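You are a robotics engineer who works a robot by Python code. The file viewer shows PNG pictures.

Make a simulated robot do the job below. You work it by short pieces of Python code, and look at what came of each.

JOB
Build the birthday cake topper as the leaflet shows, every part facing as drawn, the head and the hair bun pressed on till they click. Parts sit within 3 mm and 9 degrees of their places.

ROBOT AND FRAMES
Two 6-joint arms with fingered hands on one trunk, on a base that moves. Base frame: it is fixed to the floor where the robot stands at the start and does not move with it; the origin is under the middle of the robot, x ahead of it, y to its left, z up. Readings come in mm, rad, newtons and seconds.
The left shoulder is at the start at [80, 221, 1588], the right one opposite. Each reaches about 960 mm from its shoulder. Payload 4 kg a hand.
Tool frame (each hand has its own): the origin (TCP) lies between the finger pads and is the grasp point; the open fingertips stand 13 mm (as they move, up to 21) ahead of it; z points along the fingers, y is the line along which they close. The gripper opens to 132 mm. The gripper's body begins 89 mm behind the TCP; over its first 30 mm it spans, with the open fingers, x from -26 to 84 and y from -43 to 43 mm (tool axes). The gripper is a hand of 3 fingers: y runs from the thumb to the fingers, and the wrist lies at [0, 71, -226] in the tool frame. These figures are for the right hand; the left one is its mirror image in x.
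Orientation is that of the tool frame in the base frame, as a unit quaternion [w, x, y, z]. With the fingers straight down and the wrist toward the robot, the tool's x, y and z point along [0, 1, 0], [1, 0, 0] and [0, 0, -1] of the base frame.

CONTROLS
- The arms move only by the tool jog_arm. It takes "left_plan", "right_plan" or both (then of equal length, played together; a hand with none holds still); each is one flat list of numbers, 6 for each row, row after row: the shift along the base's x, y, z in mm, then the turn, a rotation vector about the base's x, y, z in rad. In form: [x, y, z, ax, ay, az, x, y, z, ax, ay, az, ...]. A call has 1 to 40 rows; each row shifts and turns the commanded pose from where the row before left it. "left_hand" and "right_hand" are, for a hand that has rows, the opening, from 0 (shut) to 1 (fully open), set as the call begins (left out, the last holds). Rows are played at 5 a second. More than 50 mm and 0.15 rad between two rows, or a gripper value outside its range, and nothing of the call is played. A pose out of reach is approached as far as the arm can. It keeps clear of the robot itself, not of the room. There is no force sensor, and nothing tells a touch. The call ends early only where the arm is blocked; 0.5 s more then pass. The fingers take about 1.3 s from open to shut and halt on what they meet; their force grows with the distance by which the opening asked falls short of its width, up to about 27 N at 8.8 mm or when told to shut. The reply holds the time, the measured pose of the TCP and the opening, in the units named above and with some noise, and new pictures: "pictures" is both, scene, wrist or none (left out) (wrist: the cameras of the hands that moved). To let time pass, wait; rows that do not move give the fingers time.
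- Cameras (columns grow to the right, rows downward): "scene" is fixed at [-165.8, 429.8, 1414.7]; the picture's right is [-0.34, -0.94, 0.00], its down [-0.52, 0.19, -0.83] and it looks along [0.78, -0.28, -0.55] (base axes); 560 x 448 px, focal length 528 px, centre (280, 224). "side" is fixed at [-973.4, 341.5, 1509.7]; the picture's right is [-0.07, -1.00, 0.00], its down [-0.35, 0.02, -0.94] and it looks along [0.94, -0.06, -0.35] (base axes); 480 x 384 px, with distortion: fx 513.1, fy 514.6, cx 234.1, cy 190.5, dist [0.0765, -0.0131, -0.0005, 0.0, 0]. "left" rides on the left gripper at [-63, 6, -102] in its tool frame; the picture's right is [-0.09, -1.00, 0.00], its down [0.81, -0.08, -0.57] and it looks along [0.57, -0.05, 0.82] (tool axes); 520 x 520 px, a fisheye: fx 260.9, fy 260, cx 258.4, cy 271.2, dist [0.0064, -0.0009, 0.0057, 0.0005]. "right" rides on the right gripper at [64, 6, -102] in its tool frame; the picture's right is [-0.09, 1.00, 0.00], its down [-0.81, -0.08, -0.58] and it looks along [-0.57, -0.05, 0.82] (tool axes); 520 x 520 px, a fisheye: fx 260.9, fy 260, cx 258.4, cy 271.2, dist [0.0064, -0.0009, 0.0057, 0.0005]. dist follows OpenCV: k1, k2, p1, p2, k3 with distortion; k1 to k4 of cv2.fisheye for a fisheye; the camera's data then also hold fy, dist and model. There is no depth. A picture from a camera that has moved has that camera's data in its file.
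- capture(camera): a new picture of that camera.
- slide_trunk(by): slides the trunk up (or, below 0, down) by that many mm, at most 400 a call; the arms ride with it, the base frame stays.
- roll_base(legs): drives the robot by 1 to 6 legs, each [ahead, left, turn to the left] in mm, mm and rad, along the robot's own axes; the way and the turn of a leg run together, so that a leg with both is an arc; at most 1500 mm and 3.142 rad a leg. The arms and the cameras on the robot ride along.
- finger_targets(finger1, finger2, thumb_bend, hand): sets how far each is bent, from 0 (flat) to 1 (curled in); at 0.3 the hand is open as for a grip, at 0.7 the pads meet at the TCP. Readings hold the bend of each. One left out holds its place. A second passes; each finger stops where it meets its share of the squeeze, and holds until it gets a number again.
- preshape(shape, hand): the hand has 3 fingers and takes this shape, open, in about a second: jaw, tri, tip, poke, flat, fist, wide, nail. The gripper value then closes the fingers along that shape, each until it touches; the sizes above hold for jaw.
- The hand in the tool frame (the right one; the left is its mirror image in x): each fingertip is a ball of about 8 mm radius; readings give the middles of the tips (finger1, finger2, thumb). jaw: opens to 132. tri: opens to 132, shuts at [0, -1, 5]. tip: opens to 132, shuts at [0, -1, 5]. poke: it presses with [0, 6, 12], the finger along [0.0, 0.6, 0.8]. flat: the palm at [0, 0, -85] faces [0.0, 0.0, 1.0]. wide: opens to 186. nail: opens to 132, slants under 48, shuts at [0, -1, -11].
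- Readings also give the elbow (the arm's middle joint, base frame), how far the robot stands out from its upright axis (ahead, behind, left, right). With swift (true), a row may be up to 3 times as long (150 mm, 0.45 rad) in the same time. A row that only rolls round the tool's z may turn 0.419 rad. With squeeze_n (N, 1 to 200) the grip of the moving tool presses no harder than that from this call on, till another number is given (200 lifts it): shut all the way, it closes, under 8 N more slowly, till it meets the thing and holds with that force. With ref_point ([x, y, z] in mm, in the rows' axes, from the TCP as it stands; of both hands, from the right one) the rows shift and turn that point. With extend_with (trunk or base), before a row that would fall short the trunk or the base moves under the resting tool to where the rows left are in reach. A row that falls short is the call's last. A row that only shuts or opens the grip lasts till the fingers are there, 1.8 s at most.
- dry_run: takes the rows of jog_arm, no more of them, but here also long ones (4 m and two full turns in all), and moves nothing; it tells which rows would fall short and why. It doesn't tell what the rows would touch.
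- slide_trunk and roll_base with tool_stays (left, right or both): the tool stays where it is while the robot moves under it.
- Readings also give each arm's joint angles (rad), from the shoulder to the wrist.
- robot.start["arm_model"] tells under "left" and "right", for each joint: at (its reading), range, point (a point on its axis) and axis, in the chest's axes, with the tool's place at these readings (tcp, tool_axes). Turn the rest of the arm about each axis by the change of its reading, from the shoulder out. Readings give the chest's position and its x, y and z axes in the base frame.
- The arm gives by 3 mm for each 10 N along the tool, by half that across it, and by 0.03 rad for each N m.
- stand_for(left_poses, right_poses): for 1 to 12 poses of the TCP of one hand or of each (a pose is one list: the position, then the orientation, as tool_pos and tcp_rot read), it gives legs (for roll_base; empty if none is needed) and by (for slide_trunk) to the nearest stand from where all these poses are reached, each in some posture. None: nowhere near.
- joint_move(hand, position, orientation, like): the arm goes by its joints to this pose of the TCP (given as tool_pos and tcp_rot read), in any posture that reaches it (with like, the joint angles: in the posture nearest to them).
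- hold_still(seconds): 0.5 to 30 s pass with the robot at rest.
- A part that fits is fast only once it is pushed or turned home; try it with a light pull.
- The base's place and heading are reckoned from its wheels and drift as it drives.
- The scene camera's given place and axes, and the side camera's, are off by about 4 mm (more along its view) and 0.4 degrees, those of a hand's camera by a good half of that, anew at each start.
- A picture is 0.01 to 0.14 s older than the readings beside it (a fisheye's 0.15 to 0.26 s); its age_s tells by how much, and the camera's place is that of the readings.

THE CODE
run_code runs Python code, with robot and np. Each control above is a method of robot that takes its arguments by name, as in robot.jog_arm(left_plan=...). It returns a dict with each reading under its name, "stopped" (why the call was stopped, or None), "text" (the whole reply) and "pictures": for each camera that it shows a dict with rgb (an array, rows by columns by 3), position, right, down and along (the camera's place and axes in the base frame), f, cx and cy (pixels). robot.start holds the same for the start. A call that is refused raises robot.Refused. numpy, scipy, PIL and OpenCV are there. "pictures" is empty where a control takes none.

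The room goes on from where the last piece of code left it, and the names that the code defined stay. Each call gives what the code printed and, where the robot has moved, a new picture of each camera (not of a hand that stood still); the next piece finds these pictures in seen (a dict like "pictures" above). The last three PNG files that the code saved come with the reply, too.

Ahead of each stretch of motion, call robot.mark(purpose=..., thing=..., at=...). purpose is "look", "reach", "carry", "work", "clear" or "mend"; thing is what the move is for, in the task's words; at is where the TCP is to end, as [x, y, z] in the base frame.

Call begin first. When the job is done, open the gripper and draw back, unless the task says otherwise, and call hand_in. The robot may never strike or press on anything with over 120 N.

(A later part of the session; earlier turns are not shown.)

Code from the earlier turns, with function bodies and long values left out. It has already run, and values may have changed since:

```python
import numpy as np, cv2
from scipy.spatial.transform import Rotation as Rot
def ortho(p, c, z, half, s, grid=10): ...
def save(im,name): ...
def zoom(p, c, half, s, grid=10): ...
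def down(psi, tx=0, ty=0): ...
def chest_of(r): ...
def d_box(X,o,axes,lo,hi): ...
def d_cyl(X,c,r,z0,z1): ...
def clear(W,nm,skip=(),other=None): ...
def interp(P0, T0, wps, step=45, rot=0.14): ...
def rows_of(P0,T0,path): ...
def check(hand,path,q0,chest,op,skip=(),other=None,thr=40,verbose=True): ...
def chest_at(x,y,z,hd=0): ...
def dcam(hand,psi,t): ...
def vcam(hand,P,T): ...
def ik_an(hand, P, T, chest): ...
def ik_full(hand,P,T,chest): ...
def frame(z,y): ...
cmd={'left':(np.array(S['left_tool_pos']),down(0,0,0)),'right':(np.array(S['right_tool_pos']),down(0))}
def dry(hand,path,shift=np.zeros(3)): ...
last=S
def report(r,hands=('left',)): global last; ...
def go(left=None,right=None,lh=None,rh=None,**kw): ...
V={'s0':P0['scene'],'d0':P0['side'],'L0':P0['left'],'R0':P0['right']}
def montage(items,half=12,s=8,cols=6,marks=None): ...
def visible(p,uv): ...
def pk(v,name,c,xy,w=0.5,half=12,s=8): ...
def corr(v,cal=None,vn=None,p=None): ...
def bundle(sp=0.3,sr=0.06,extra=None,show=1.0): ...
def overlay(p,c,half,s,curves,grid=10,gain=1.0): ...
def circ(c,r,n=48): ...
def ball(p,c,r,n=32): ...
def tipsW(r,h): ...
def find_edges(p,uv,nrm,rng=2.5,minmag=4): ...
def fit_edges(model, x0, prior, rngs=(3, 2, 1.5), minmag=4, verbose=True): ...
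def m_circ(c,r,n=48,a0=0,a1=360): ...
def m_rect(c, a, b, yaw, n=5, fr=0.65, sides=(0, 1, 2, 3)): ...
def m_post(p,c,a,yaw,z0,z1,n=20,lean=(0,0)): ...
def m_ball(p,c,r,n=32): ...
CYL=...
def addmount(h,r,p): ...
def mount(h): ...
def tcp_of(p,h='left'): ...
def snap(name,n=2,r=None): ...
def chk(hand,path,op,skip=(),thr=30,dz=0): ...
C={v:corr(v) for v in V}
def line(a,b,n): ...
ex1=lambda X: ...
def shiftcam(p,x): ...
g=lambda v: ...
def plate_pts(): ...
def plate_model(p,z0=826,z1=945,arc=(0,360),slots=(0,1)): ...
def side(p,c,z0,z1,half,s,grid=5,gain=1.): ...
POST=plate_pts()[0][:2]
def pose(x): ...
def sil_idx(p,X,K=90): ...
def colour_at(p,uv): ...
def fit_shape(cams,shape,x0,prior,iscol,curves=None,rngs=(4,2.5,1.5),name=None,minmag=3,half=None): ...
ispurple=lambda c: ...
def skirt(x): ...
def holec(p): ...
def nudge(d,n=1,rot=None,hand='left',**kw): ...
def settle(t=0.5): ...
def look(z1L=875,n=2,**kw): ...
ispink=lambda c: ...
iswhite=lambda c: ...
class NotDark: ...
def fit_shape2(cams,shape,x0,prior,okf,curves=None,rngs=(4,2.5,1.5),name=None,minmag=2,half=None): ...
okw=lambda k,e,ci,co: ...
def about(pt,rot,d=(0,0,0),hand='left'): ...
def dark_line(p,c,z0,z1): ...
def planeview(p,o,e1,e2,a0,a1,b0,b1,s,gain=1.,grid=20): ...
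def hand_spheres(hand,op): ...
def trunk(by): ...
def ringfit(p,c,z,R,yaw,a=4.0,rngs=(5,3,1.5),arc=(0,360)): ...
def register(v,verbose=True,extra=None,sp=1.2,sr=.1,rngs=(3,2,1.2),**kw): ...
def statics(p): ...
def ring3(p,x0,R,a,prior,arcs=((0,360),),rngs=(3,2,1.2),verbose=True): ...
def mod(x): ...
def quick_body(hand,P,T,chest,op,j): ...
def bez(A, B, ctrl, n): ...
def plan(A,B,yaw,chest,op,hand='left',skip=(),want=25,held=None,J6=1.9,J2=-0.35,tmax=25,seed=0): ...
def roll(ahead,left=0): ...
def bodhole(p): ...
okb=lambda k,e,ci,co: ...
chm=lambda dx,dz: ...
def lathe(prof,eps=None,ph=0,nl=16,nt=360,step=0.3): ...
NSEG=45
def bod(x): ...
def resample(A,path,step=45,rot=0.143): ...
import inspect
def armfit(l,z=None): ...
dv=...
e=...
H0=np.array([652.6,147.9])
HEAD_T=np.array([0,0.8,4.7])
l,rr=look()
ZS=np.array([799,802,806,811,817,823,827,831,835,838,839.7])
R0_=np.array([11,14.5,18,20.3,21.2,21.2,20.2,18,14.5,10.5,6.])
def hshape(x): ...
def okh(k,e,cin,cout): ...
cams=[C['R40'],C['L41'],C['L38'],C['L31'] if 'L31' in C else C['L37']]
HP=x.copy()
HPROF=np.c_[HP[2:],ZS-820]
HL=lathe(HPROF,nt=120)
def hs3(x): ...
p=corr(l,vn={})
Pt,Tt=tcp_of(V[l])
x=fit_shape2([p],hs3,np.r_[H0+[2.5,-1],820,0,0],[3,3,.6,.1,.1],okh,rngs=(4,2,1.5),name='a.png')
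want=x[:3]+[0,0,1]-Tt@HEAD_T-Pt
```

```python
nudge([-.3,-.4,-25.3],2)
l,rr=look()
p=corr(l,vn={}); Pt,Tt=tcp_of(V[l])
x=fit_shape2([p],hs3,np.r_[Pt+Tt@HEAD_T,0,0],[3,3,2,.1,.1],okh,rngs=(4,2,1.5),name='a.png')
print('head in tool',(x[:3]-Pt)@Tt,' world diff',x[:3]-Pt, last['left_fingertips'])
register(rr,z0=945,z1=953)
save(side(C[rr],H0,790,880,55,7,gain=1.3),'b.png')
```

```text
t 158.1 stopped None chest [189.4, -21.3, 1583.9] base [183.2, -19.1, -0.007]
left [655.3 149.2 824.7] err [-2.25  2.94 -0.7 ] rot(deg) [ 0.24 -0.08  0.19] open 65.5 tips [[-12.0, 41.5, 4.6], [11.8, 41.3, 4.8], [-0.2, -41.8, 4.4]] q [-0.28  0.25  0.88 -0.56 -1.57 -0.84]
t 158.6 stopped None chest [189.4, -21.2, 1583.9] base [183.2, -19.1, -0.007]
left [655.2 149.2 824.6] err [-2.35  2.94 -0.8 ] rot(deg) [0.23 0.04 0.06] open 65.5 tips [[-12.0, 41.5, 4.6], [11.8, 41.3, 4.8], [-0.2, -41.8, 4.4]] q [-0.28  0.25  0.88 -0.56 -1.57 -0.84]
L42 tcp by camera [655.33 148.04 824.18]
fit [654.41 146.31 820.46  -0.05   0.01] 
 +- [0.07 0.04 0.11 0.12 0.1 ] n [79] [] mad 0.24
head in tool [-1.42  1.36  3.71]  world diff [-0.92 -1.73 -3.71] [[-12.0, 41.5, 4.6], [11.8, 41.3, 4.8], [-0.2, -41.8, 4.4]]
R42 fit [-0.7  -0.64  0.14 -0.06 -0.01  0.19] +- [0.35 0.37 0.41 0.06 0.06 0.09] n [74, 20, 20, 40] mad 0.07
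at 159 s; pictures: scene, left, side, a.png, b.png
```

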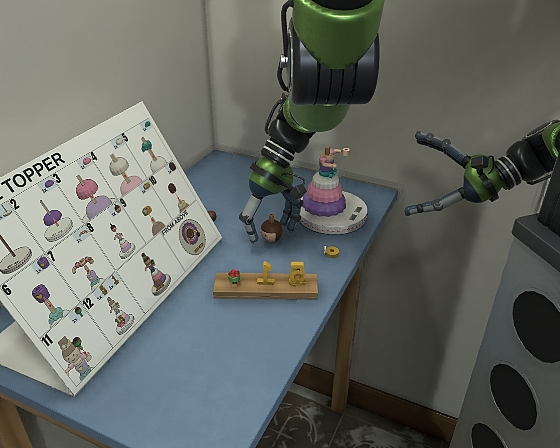

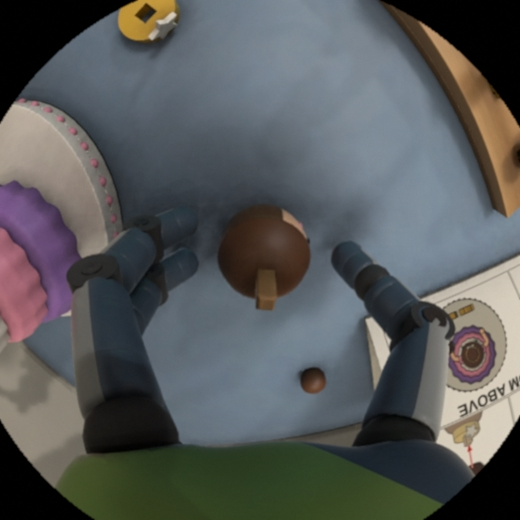

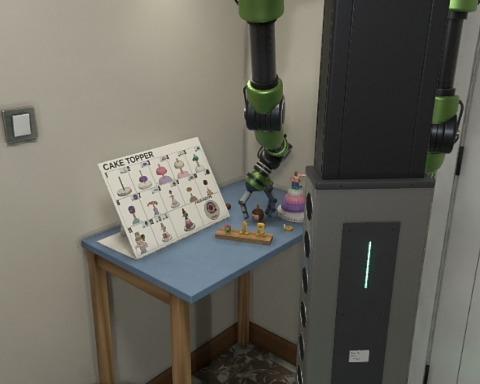

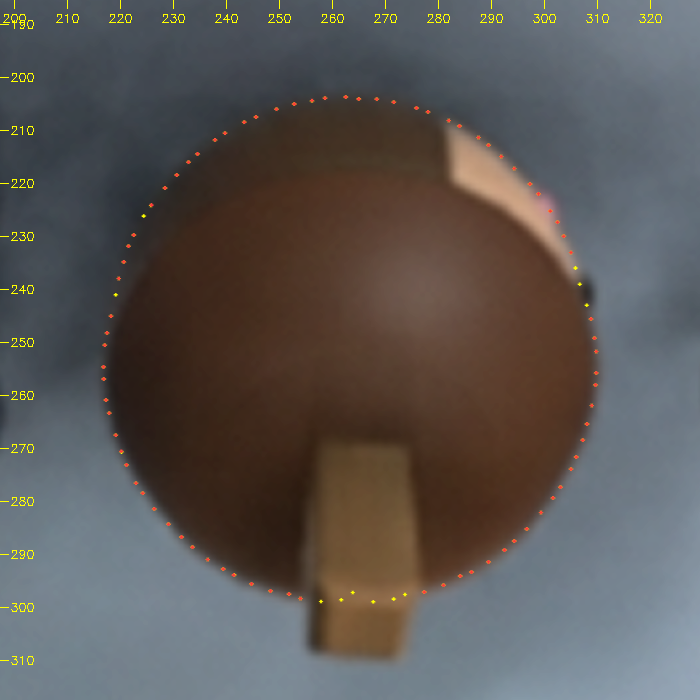

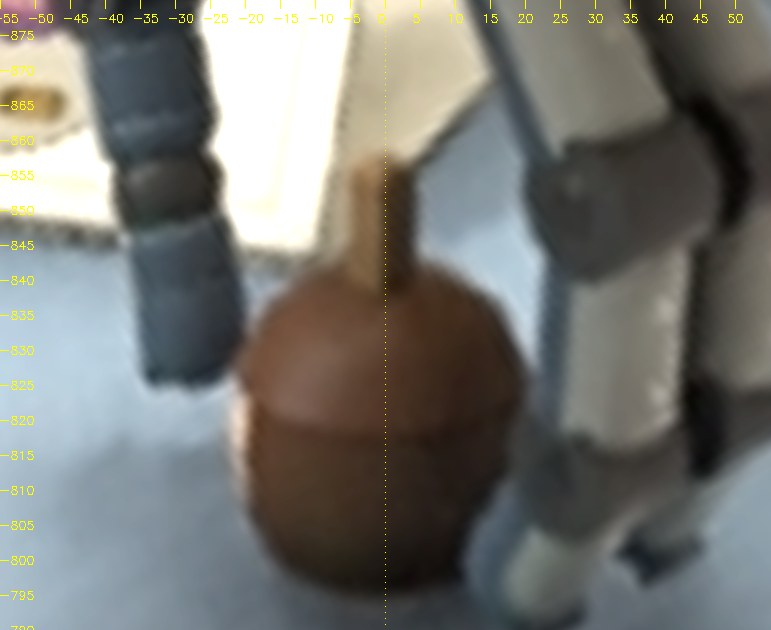

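```python
l0=l
P,T=cmd['left']
go(left=[(P,T)],lh=0,squeeze_n=7)
l,rr=look()
print(last['left_opening'],last['left_fingertips'])
register(rr,z0=945,z1=953)
save(np.hstack([zoom(V[l0],(263,260),60,5),zoom(V[l],(263,260),60,5)]),'a.png')
save(side(C[rr],H0,790,880,55,7,gain=1.3),'b.png')
```

```text
t 160.4 stopped None chest [189.4, -21.1, 1583.9] base [183.2, -19.1, -0.007]
left [655.  149.3 824.4] err [-2.55  3.04 -1.  ] rot(deg) [0.23 0.04 0.06] open 36.7 tips [[-11.8, 25.7, 5.8], [12.3, 26.6, 5.2], [0.2, -26.8, 4.1]] q [-0.28  0.25  0.88 -0.56 -1.57 -0.84]
t 160.9 stopped None chest [189.3, -21.2, 1583.9] base [183.2, -19.1, -0.007]
left [655.1 149.2 824.5] err [-2.45  2.94 -0.9 ] rot(deg) [0.23 0.04 0.06] open 37.3 tips [[-11.8, 25.7, 5.8], [12.7, 25.7, 4.6], [0.2, -26.8, 4.1]] q [-0.28  0.25  0.88 -0.56 -1.57 -0.84]
L43 tcp by camera [655.25 148.03 824.18]
37.3 [[-11.8, 25.7, 5.8], [12.7, 25.7, 4.6], [0.2, -26.8, 4.1]]
R43 fit [-0.38 -0.71  0.03 -0.07 -0.    0.22] +- [0.34 0.38 0.42 0.06 0.06 0.09] n [73, 20, 20, 40] mad 0.08
at 161 s; pictures: scene, left, side, a.png, b.png
```

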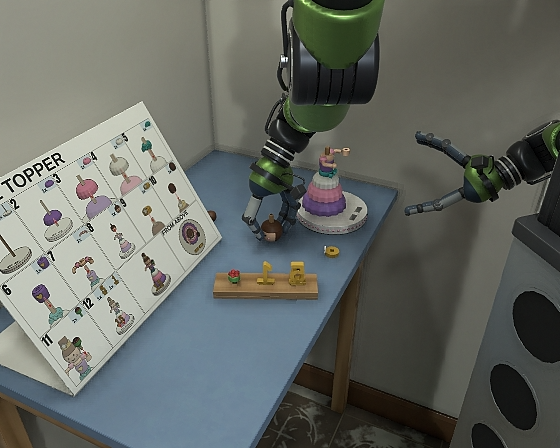

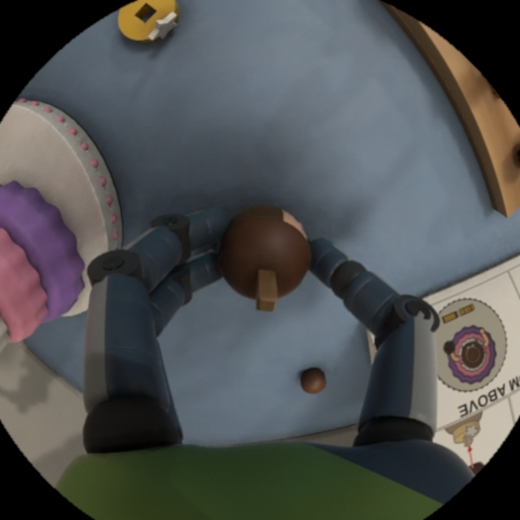

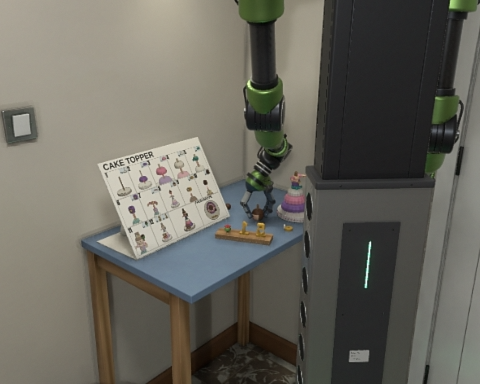

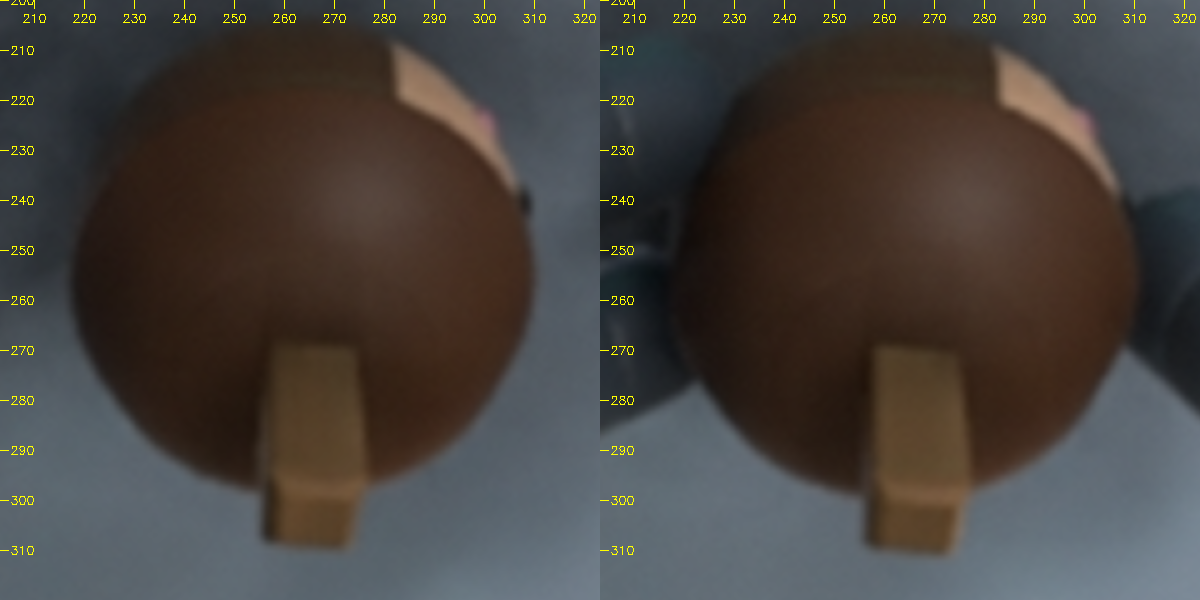

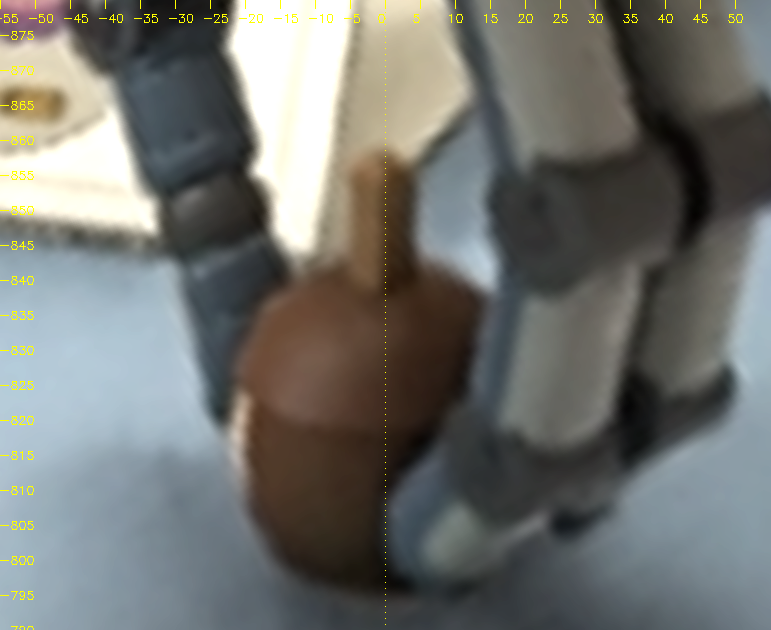

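```python
CYL.pop('head',None)
A0=cmd['left']; A1=(A0[0]+[0,0,18],A0[1])
HT=np.array([-0.8,1.1,4.4])
Tp=down(43.4)
Pm=np.r_[POST[:2],955.8+7+21]-Tp@HT
B=(Pm+[5,-2,1],Tp)
held=np.array([[HT[0],HT[1],HT[2],22.]])
ch=chest_of(last)
B1=(B[0]+[-14,22,4],down(36))
path=plan(A1,B1,108,chm(0,0),37,held=held,J6=1.82,tmax=25,want=25)
full=[A1]+path+[(B[0]+[-4,6,2],down(41.5)),B]
chk('left',full,37,thr=25)
for P_,T_ in full:
    j,D=ik_an('left',P_,T_,chm(0,0)); print(P_.round(),'tilt %.0f'%np.degrees(np.arccos(-T_[2,2])),'psi %.0f'%np.degrees(np.arctan2(T_[1,1],T_[0,1])),round(j['J6'],2),round(D))
```

```text
plan cost 577 ctrl [ -8.  11.  24.  -5.   3.  -9.  -6.   9.  31.  -1. -22.  -2.] rows 23 ends [[18.0, 1.55, 667.62], [16.28, 1.94, 619.4]]
left rows 26 ikerr 9.6 q_end [-0.28  0.37  1.22  0.63 -1.92  1.16] margin [1.59 1.2  0.92 2.23 0.   1.84] maxstep 0.12
    ['armsP 25 tip@11']
   dry: left hand would fall short: row 13, 16, 18, 20, 21, 22, 23, 24 (row 13: joint 5 at its end (1 is at the shoulder); short by 11.0 mm and 0.087 rad; another posture of the arm reaches the last pose; with extend_with the robot looks for a place from which the rows are in reach)
[658. 146. 843.] tilt 0 psi -72 1.55 668
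[657. 144. 857.] tilt 1 psi -70 1.6 659
[657. 142. 869.] tilt 2 psi -67 1.66 650
[657. 139. 882.] tilt 3 psi -64 1.7 640
[657. 137. 894.] tilt 4 psi -61 1.75 630
[658. 133. 905.] tilt 5 psi -58 1.79 620
[658. 130. 916.] tilt 7 psi -54 1.83 610
[659. 126. 926.] tilt 8 psi -50 1.86 600
[660. 122. 936.] tilt 10 psi -45 1.88 590
[662. 117. 945.] tilt 12 psi -41 1.9 580
[663. 112. 953.] tilt 14 psi -36 1.92 571
[665. 107. 961.] tilt 16 psi -31 1.93 563
[666. 102. 968.] tilt 18 psi -26 1.94 556
[668.  96. 974.] tilt 19 psi -20 1.94 550
[671.  91. 980.] tilt 20 psi -14 1.94 546
[673.  85. 985.] tilt 21 psi -9 1.94 543
[675.  78. 989.] tilt 21 psi -3 1.93 543
[678.  72. 992.] tilt 20 psi 3 1.93 544
[681.  65. 994.] tilt 19 psi 9 1.93 548
[684.  58. 996.] tilt 17 psi 15 1.93 555
[687.  51. 997.] tilt 15 psi 20 1.93 565
[690.  44. 996.] tilt 11 psi 25 1.94 578
[693.  37. 995.] tilt 6 psi 31 1.94 596
[697.  29. 993.] tilt 0 psi 36 1.94 619
[707.  13. 991.] tilt 0 psi 42 1.86 627
[711.   7. 989.] tilt 0 psi 43 1.83 631
at 161 s; pictures: scene, side
```

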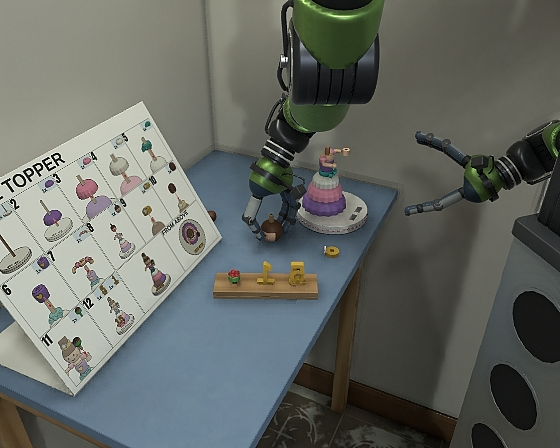

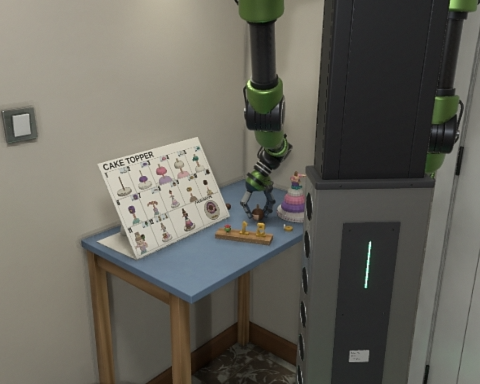

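```python
best=None
for seed in (1,2):
    path=plan(A1,B,115.4,chm(0,0),37,held=held,J6=1.83,tmax=20,want=22,seed=seed)
    full=[A1]+path
    chk('left',full,37,thr=25)
    js=[ik_an('left',P_,T_,chm(0,0)) for P_,T_ in full]
    print('maxJ6',max(j['J6'] for j,D in js),'maxD',max(D for j,D in js))
    for P_,T_ in full[::2]:
        j,D=ik_an('left',P_,T_,chm(0,0)); print(P_.round(),'tilt %.0f'%np.degrees(np.arccos(-T_[2,2])),'psi %.0f'%np.degrees(np.arctan2(T_[1,1],T_[0,1])),round(j['J6'],2),round(D))
    globals()['full%d'%seed]=full
```

```text
plan cost 655 ctrl [  0.   5. -19.   1.   5.  11. -43.  56.  29.  -9. -26.   5.] rows 23 ends [[18.0, 1.55, 667.62], [6.8, 1.83, 631.35]]
left rows 24 ikerr 0.0 q_end [-0.28  0.37  1.22  0.63 -1.92  1.16] margin [1.59 1.08 0.84 2.23 0.07 1.84] maxstep 0.20
    []
   dry: every row is in reach
maxJ6 1.8367867265184787 maxD 679.8493503454531
[658. 146. 843.] tilt 0 psi -72 1.55 668
[660. 139. 848.] tilt 1 psi -56 1.66 680
[659. 135. 859.] tilt 1 psi -42 1.74 673
[657. 133. 873.] tilt 5 psi -29 1.8 651
[653. 132. 891.] tilt 10 psi -18 1.83 621
[649. 131. 910.] tilt 15 psi -7 1.83 589
[647. 127. 930.] tilt 20 psi 3 1.8 560
[647. 119. 949.] tilt 24 psi 12 1.77 537
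[651. 107. 966.] tilt 25 psi 21 1.76 525
[660.  89. 979.] tilt 23 psi 28 1.78 526
[675.  63. 988.] tilt 18 psi 34 1.81 546
[697.  28. 990.] tilt 7 psi 40 1.84 594
plan cost 679 ctrl [ -7.  13.  -5. -18. -12.   0.  73.  42.  27.  14.  -6.  19.] rows 22 ends [[18.0, 1.55, 667.62], [6.8, 1.83, 631.35]]
left rows 23 ikerr 0.0 q_end [-0.28  0.37  1.22  0.63 -1.92  1.16] margin [1.59 1.28 0.95 2.23 0.07 1.84] maxstep 0.14
    ['post 19 tip@21', 'armsP 21 tip@17']
   dry: every row is in reach
maxJ6 1.8301972063693246 maxD 667.6187576227545
[658. 146. 843.] tilt 0 psi -72 1.55 668
[663. 142. 855.] tilt 11 psi -61 1.54 641
[675. 139. 871.] tilt 17 psi -47 1.58 630
[692. 136. 888.] tilt 19 psi -33 1.65 626
[712. 132. 907.] tilt 18 psi -18 1.73 627
[731. 127. 926.] tilt 17 psi -4 1.79 632
[748. 118. 944.] tilt 14 psi 9 1.82 639
[761. 107. 960.] tilt 13 psi 20 1.83 645
[765.  90. 974.] tilt 12 psi 30 1.82 649
[760.  69. 984.] tilt 11 psi 38 1.82 648
[743.  42. 990.] tilt 7 psi 42 1.82 642
[711.   7. 989.] tilt 0 psi 43 1.83 631
at 161 s; pictures: scene, side
```

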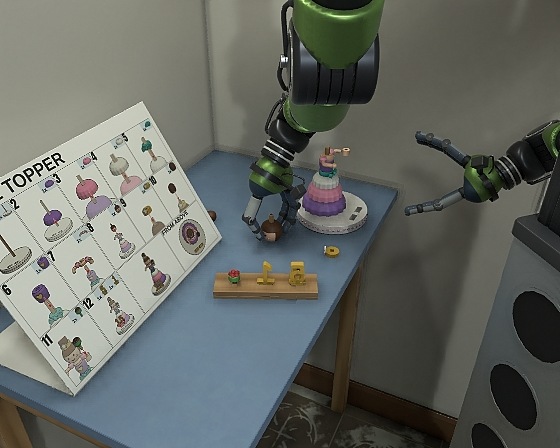

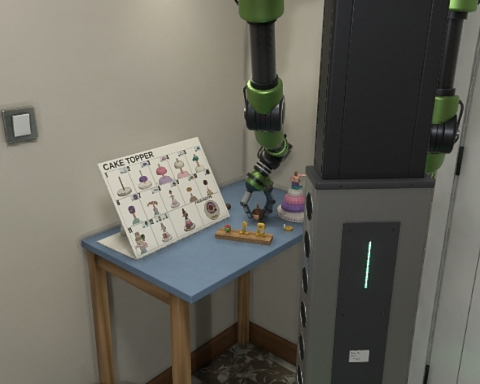

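```python
robot.mark(purpose='carry',thing='head',at=[710,9,966])
go(left=[(A0[0]+[0,0,6],A0[1])]+full1,lh=0,squeeze_n=18)
l,rr=look()
register(l,z1=0); register(rr,z0=945,z1=953)
save(np.hstack([zoom(V[l0],(263,260),60,5),zoom(V[l],(263,260),60,5)]),'a.png')
save(side(C[rr],POST,930,1030,45,9,gain=1.3),'b.png')
```

```text
t 166.7 stopped None chest [189.4, -20.2, 1585.2] base [183.2, -19.1, -0.007]
left [707.7   8.1 988.5] err [-2.93  1.01 -0.7 ] rot(deg) [-0.47  0.08 -0.07] open 37.0 tips [[-11.9, 25.1, 5.4], [12.7, 25.7, 4.6], [0.4, -26.3, 3.2]] q [-0.28  0.35  1.24  0.64 -1.92  1.16]
t 167.2 stopped None chest [191.4, -20.0, 1585.0] base [183.2, -19.1, -0.007]
left [707.2   8.4 988.8] err [-3.43  1.31 -0.4 ] rot(deg) [-0.47  0.08 -0.07] open 37.0 tips [[-11.9, 25.1, 5.4], [12.7, 25.7, 4.6], [0.4, -26.3, 3.2]] q [-0.28  0.35  1.24  0.64 -1.92  1.16]
L44 tcp by camera [708.49   8.83 989.05]
L44 fit [-1.25 -1.23 -1.55 -0.03  0.05  0.12] +- [0.53 0.55 0.24 0.1  0.11 0.1 ] n [70, 20, 18] mad 0.07
R44 fit [-0.83 -0.19  0.27 -0.12  0.04  0.13] +- [0.33 0.37 0.45 0.06 0.06 0.09] n [74, 20, 20, 40] mad 0.08
at 167 s; pictures: scene, left, side, a.png, b.png
```

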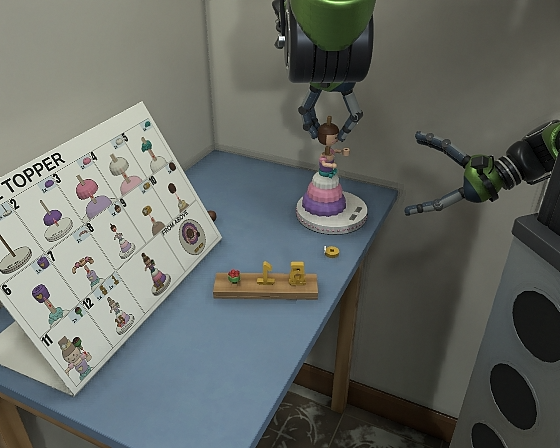

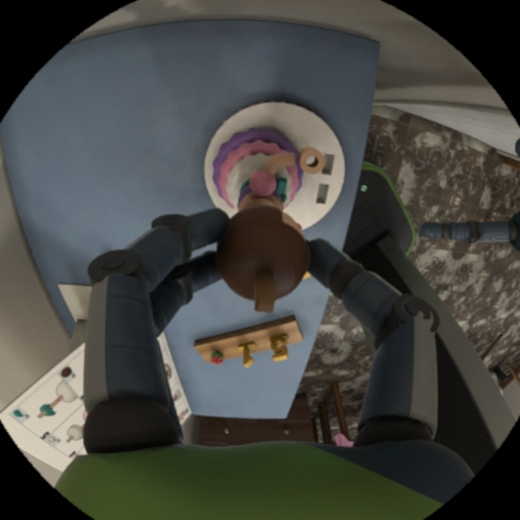

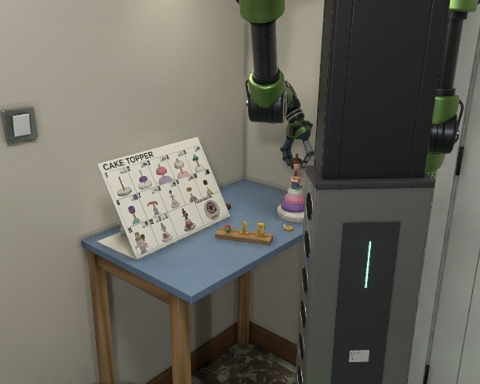

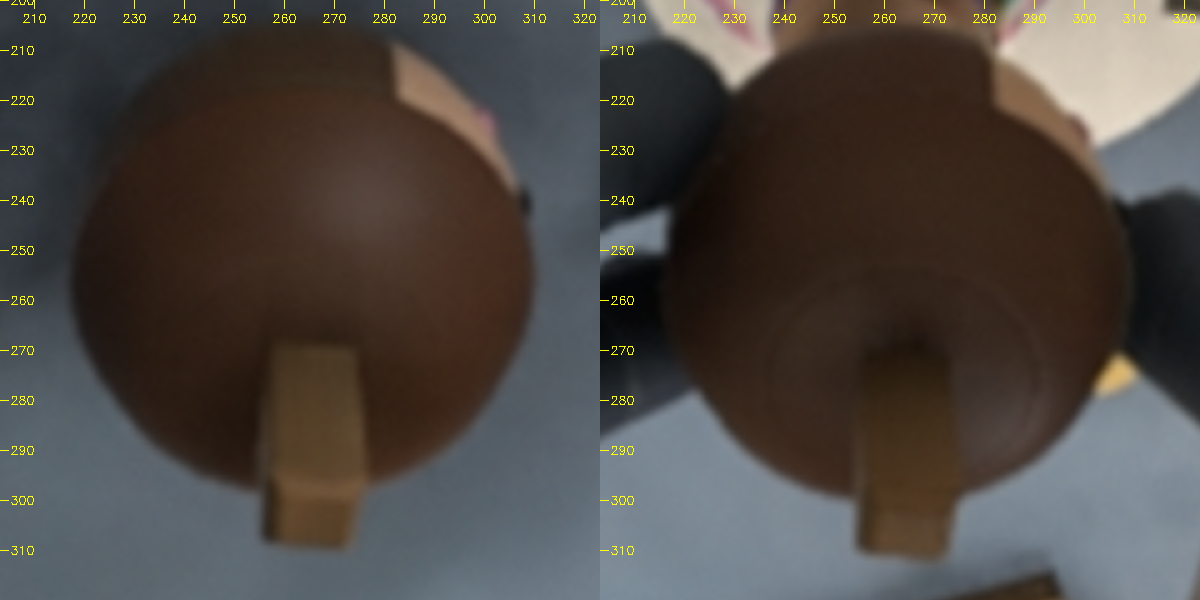

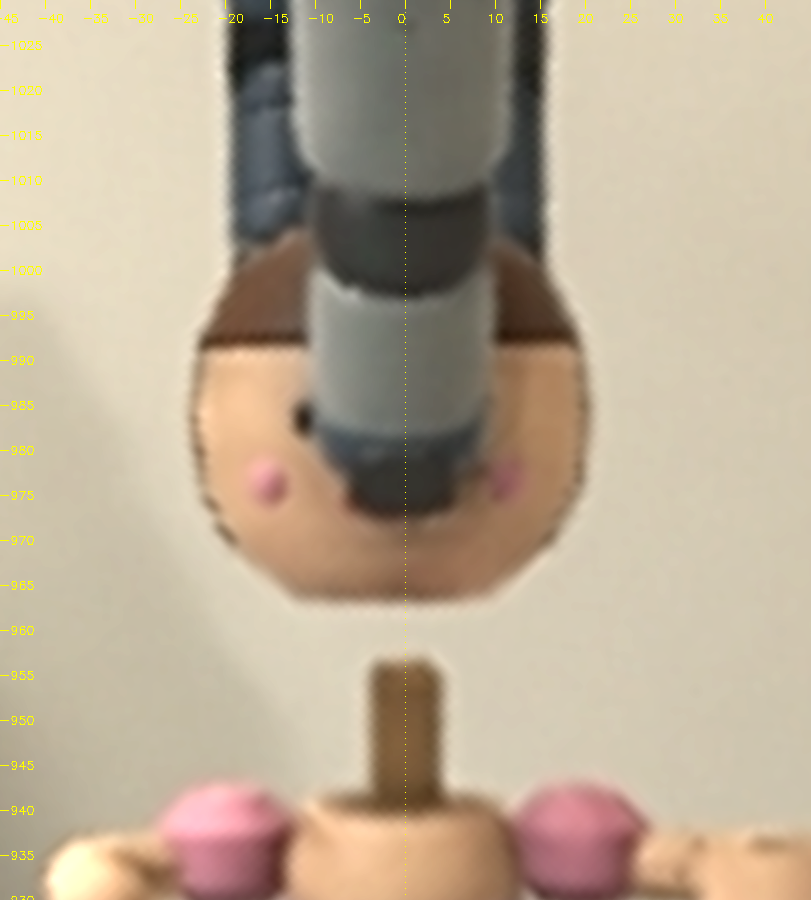

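```python
HPROF=np.array([[10.6,-20.7],[14.2,-18],[18.25,-14],[20.3,-9],[21.4,-3],[21.4,3],[21.0,7],[19.7,11],[17.3,15],[13,18],[6,19.7]])
HL=lathe(HPROF,nt=120)
def peg_curves(p,x,yaw,a=3.5,z0=21,z1=34):
    Q=Rot.from_rotvec(np.radians([x[3],x[4],0])).as_matrix()
    X,Tn=m_post(p,x[:2],a,yaw,x[2]+z0,x[2]+z1,8)
    return (p,(X-x[:3])@Q.T+x[:3],Tn@Q.T)
def headfit(l,rr,z0,name='a.png'):
    pl,pr=C[l],C[rr]
    def ok(k,e_,cin,cout):
        cin=np.array(cin); cout=np.array(cout)
        if k==0: return (cin[:,0]>cin[:,2]*1.1)&((cout[:,2]>cout[:,0]*1.0)&(cout.sum(1)>200)|(cout.sum(1)>450))
        return (cin[:,0]>cin[:,2]*1.15)&(cout.sum(1)>400)&(np.abs(cout[:,0]-cout[:,1])<22)
    x=fit_shape2([pl,pr],hs3,np.r_[POST[:2],z0,0,0],[3,3,3,1,1],ok,rngs=(4,2,1.5),name=name)
    d=x[:2]-POST[:2]; print('off',d,'lateral',d@e,'depth',d@dv); return x
xh=headfit(l,rr,984.3)
# check of the left camera against the figure: shoulder top and ring hand
f_=np.array([np.cos(np.radians(223.4)),np.sin(np.radians(223.4))]); l_=np.array([-f_[1],f_[0]])
save(np.hstack([ortho(C[l],POST[:2]+18.7*l_,942.5,14,20),ortho(C[l],POST[:2]+26.6*f_+36.9*l_,941,14,20)]),'b.png')
print(POST[:2]+18.7*l_,POST[:2]+26.6*f_+36.9*l_)
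```

```text
fit [705.4    9.69 984.12  -2.85   2.39] 
 +- [0.09 0.05 0.08 0.68 0.79] n [37, 65] [] mad 0.27
off [-1.58  0.43] lateral -1.371987502103597 depth -0.8837873172811019
[719.83  -4.32] [713.   -35.82]
at 167 s; pictures: a.png, b.png
```

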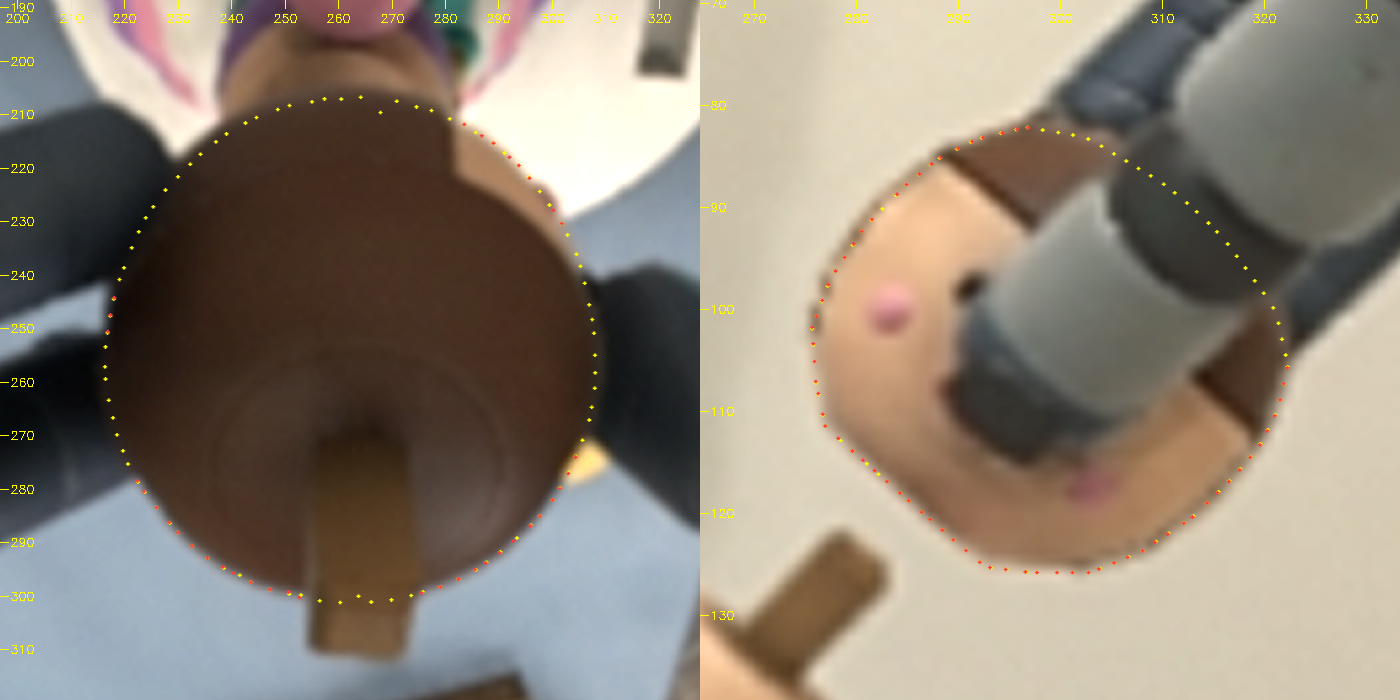

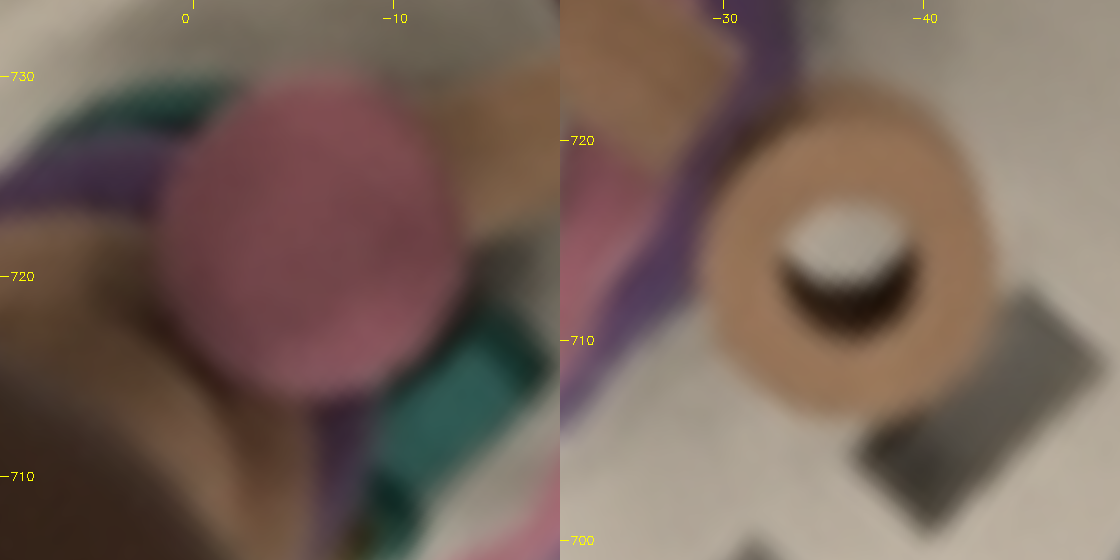

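```python
def pegfit(p,x0,yaw0,name=None):
    # x0: head centre; peg from z+20 to z+36.5
    def mod(x):
        c=np.r_[x[0],x[1]]
        return [(p,*m_post(p,c,x[3],x[2],x0[2]+23,x0[2]+34,12)),(p,*m_rect([c[0],c[1],x0[2]+36.5],2.6,2.6,x[2],5,.6,sides=(0,1,2,3)))][:1]
    x=fit_edges(mod,[x0[0],x0[1],yaw0,3.5],[2,2,.5,.5],rngs=(3,2,1.2),minmag=1.5); return x,mod(x)
for nm,p,x0,yw in (('table',C['L41'],np.r_[652.7,147.7,820],108),('now',C[l],xh[:3],223.4)):
    x,cur=pegfit(p,x0,yw); f=np.array([np.cos(np.radians(yw)),np.sin(np.radians(yw))])
    print(nm,x,'forward of outline centre',(x[:2]-x0[:2])@f, 'depth vs post',(x[:2]-POST[:2])@dv)
save(overlay(C[l],(263,280),40,10,[cur[0][1]],10,1.8),'a.png')
pl,pr=C[l],C[rr]
def okH(k,e_,cin,cout):
    cin=np.array(cin); cout=np.array(cout)
    if k==0: return (cin[:,0]>cin[:,2]*1.1)&((cout[:,2]>cout[:,0]*1.0)&(cout.sum(1)>200)|(cout.sum(1)>450))
    return (cin[:,0]>cin[:,2]*1.15)&(cout.sum(1)>400)&(np.abs(cout[:,0]-cout[:,1])<22)
xh=fit_shape2([pl,pr],hs3,np.r_[POST[:2],984,0,0],[3,3,3,.05,.05],okH,rngs=(4,2,1.5)); d=xh[:2]-POST[:2]; print(d,d@e,d@dv)
# neck ring edges in the left camera (depth reference)
x=fit_edges(lambda x:[(pl,*m_circ([x[0],x[1],936],x[2],30,-46.6-100,-46.6-55)),(pl,*m_circ([x[0],x[1],936],x[2],30,-46.6+55,-46.6+100))],[POST[0],POST[1],13.5],[2,2,1],rngs=(3,2,1.2)); d=x[:2]-POST[:2]; print('neck',d@e,d@dv,x[2])
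```

```text
fit [652.49 147.87 107.99   3.62] +- [1.77 0.86 0.5  0.12] n [24] mad 0.09
table [652.49 147.87 107.99   3.62] forward of outline centre 0.229278936918928 depth vs post 52.374361019597856
fit [705.57   9.74 223.39   3.61] +- [1.53 1.23 0.5  0.12] n [22] mad 0.18
now [705.57   9.74 223.39   3.61] forward of outline centre -0.15070037573018424 depth vs post -0.7313046458945155
fit [705.67   9.6  984.42  -0.01   0.  ] 
 +- [0.07 0.05 0.08 0.05 0.05] n [37, 58] [] mad 0.27
[-1.31  0.33] -1.11985415403851 -0.7506198674135636
fit [709.34   7.01  14.47] +- [0.19 0.21 0.05] n [25, 18] mad 0.21
neck 3.258937514988716 0.24357084439286003 14.473183977013901
at 167 s; pictures: a.png
```

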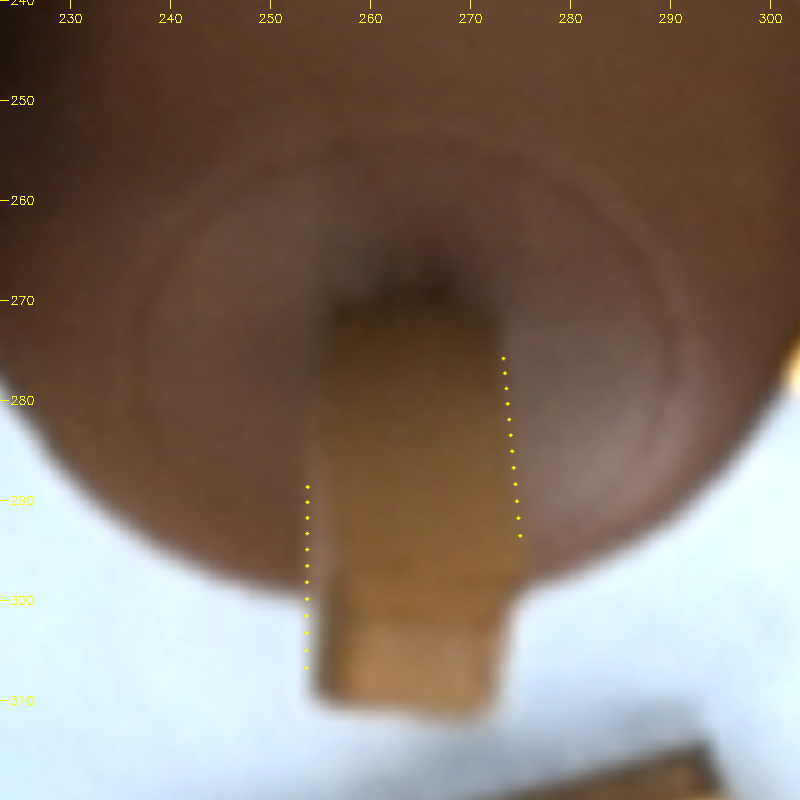

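```python
nudge([1.6,-0.42,-4.5])
l,rr=look()
register(l,z1=0); register(rr,z0=945,z1=953)
pl,pr=C[l],C[rr]
xh=fit_shape2([pl,pr],hs3,np.r_[POST[:2],980,0,0],[3,3,3,.05,.05],okH,rngs=(4,2,1.5)); d=xh[:2]-POST[:2]; print(d,'lat',d@e,'depth',d@dv)
x,cur=pegfit(pl,xh[:3],223.4); print('peg depth',(x[:2]-POST[:2])@dv)
x=fit_edges(lambda x:[(pl,*m_circ([x[0],x[1],936],x[2],30,-46.6-100,-46.6-55)),(pl,*m_circ([x[0],x[1],936],x[2],30,-46.6+55,-46.6+100))],[POST[0],POST[1],13.5],[2,2,1],rngs=(3,2,1.2)); d=x[:2]-POST[:2]; print('neck',d@dv)
save(side(C[rr],POST,935,1005,30,13,gain=1.3),'b.png')
```

```text
t 168.3 stopped None chest [191.0, -19.8, 1585.0] base [183.2, -19.1, -0.007]
left [708.5   8.2 984.2] err [-3.73  1.53 -0.5 ] rot(deg) [-0.41 -0.07 -0.07] open 37.0 tips [[-11.9, 25.1, 5.4], [12.7, 25.7, 4.6], [0.4, -26.3, 3.2]] q [-0.27  0.36  1.22  0.63 -1.91  1.15]
t 168.8 stopped None chest [191.1, -19.8, 1585.0] base [183.2, -19.1, -0.007]
left [708.6   8.2 984.1] err [-3.63  1.53 -0.6 ] rot(deg) [-0.47  0.08 -0.07] open 37.0 tips [[-11.9, 25.1, 5.4], [12.7, 25.7, 4.6], [0.4, -26.3, 3.2]] q [-0.27  0.36  1.22  0.63 -1.91  1.15]
L45 tcp by camera [709.59   8.43 984.02]
L45 fit [-1.44 -0.27 -0.65 -0.02  0.06  0.04] +- [0.56 0.48 0.25 0.09 0.12 0.09] n [69, 20, 16] mad 0.08
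R45 fit [-0.39 -0.66 -0.01 -0.08  0.02  0.2 ] +- [0.34 0.38 0.42 0.06 0.06 0.09] n [73, 20, 20, 40] mad 0.09
fit [706.58  10.25 980.26  -0.01   0.  ] 
 +- [0.07 0.05 0.07 0.05 0.05] n [36, 61] [] mad 0.34
[-0.4   0.99] lat -0.996622525230373 depth 0.3662795137302062
fit [706.69  10.25 223.4    3.6 ] +- [1.52 1.23 0.5  0.12] n [22] mad 0.18
peg depth 0.44389963091932355
fit [706.09  12.03  14.38] +- [0.16 0.19 0.1 ] n [25, 11] mad 0.19
neck 1.1890038703282948
at 169 s; pictures: scene, left, side, b.png
```

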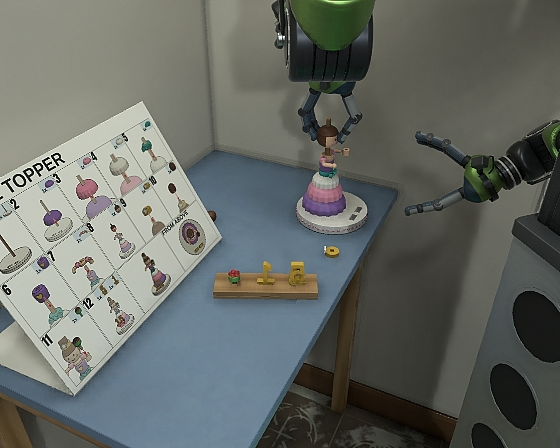

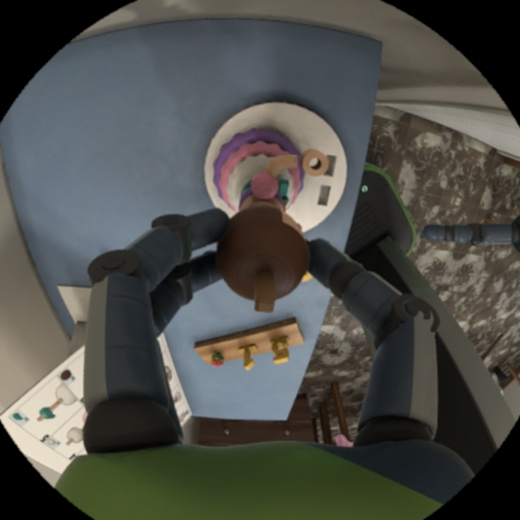

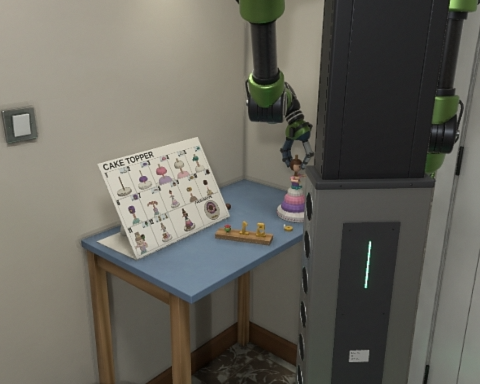

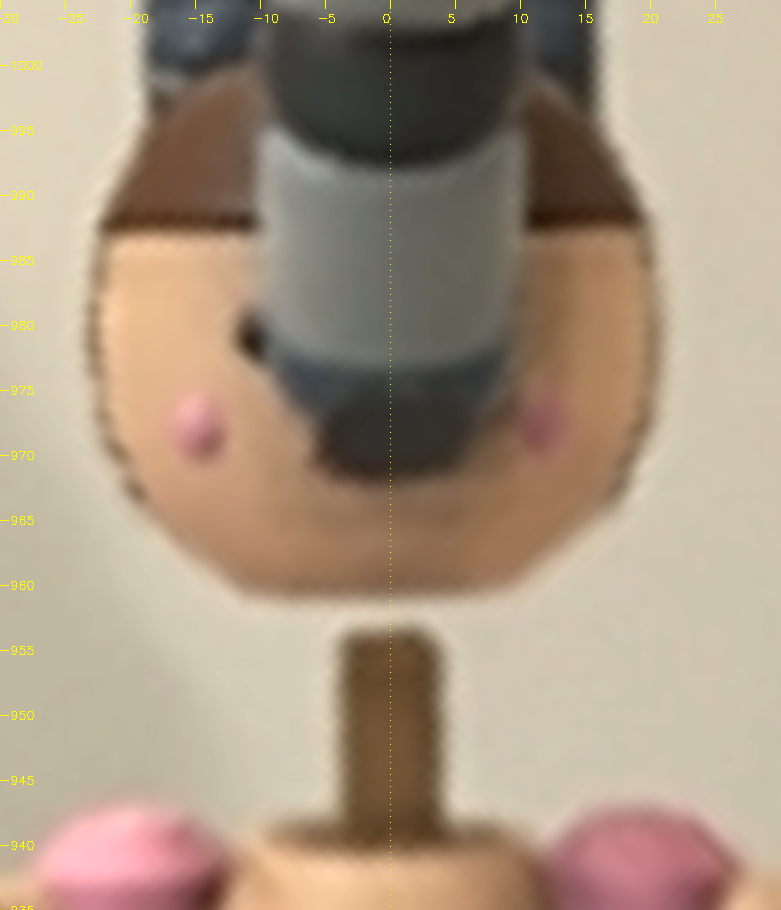

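```python
P,T=cmd['left']; d=np.r_[1.15*e,0]
go(left=[(P+d+[0,0,-1],T),(P+d+[0,0,-3],T),(P+d+[0,0,-6],T),(P+d+[0,0,-9.5],T)])
l,rr=look()
register(l,z1=0); register(rr,z0=943,z1=948)
pl,pr=C[l],C[rr]
xh=fit_shape2([pl,pr],hs3,np.r_[POST[:2],971,0,0],[3,3,3,.05,.05],okH,rngs=(4,2,1.5)); d=xh[:2]-POST[:2]; print(d,'lat',d@e,'depth',d@dv)
save(side(C[rr],POST,925,995,30,13,gain=1.3),'b.png')
save(np.hstack([zoom(V['L45'],(263,260),60,5),zoom(V[l],(263,260),60,5)]),'a.png')
```

```text
t 170.0 stopped None chest [189.4, -19.8, 1583.9] base [183.1, -19.1, -0.007]
left [710.2   6.7 975.4] err [-2.8   0.88  0.2 ] rot(deg) [-0.47  0.08 -0.17] open 37.0 tips [[-11.9, 25.1, 5.4], [12.7, 25.7, 4.6], [0.4, -26.3, 3.2]] q [-0.27  0.37  1.18  0.63 -1.88  1.13]
t 170.5 stopped None chest [189.4, -19.8, 1583.9] base [183.1, -19.1, -0.007]
left [710.3   6.8 975.3] err [-2.7   0.98  0.1 ] rot(deg) [-0.47  0.08 -0.07] open 37.2 tips [[-11.9, 25.1, 5.4], [12.7, 25.7, 4.6], [0.4, -26.3, 3.2]] q [-0.27  0.37  1.18  0.63 -1.88  1.13]
L46 tcp by camera [710.     7.58 975.45]
L46 fit [-1.29 -0.36 -0.63 -0.02  0.05  0.04] +- [0.51 0.47 0.24 0.09 0.11 0.09] n [68, 20, 16] mad 0.08
R46 fit [-0.47 -0.8  -0.03 -0.05  0.01  0.21] +- [0.35 0.38 0.4  0.06 0.06 0.09] n [74, 20, 20, 40] mad 0.08
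fit [707.19   9.12 972.    -0.    -0.  ] 
 +- [0.07 0.05 0.07 0.05 0.05] n [39, 59] [] mad 0.26
[ 0.21 -0.15] lat 0.2493038241451757 depth 0.0549904354208189
at 171 s; pictures: scene, left, side, b.png, a.png
```

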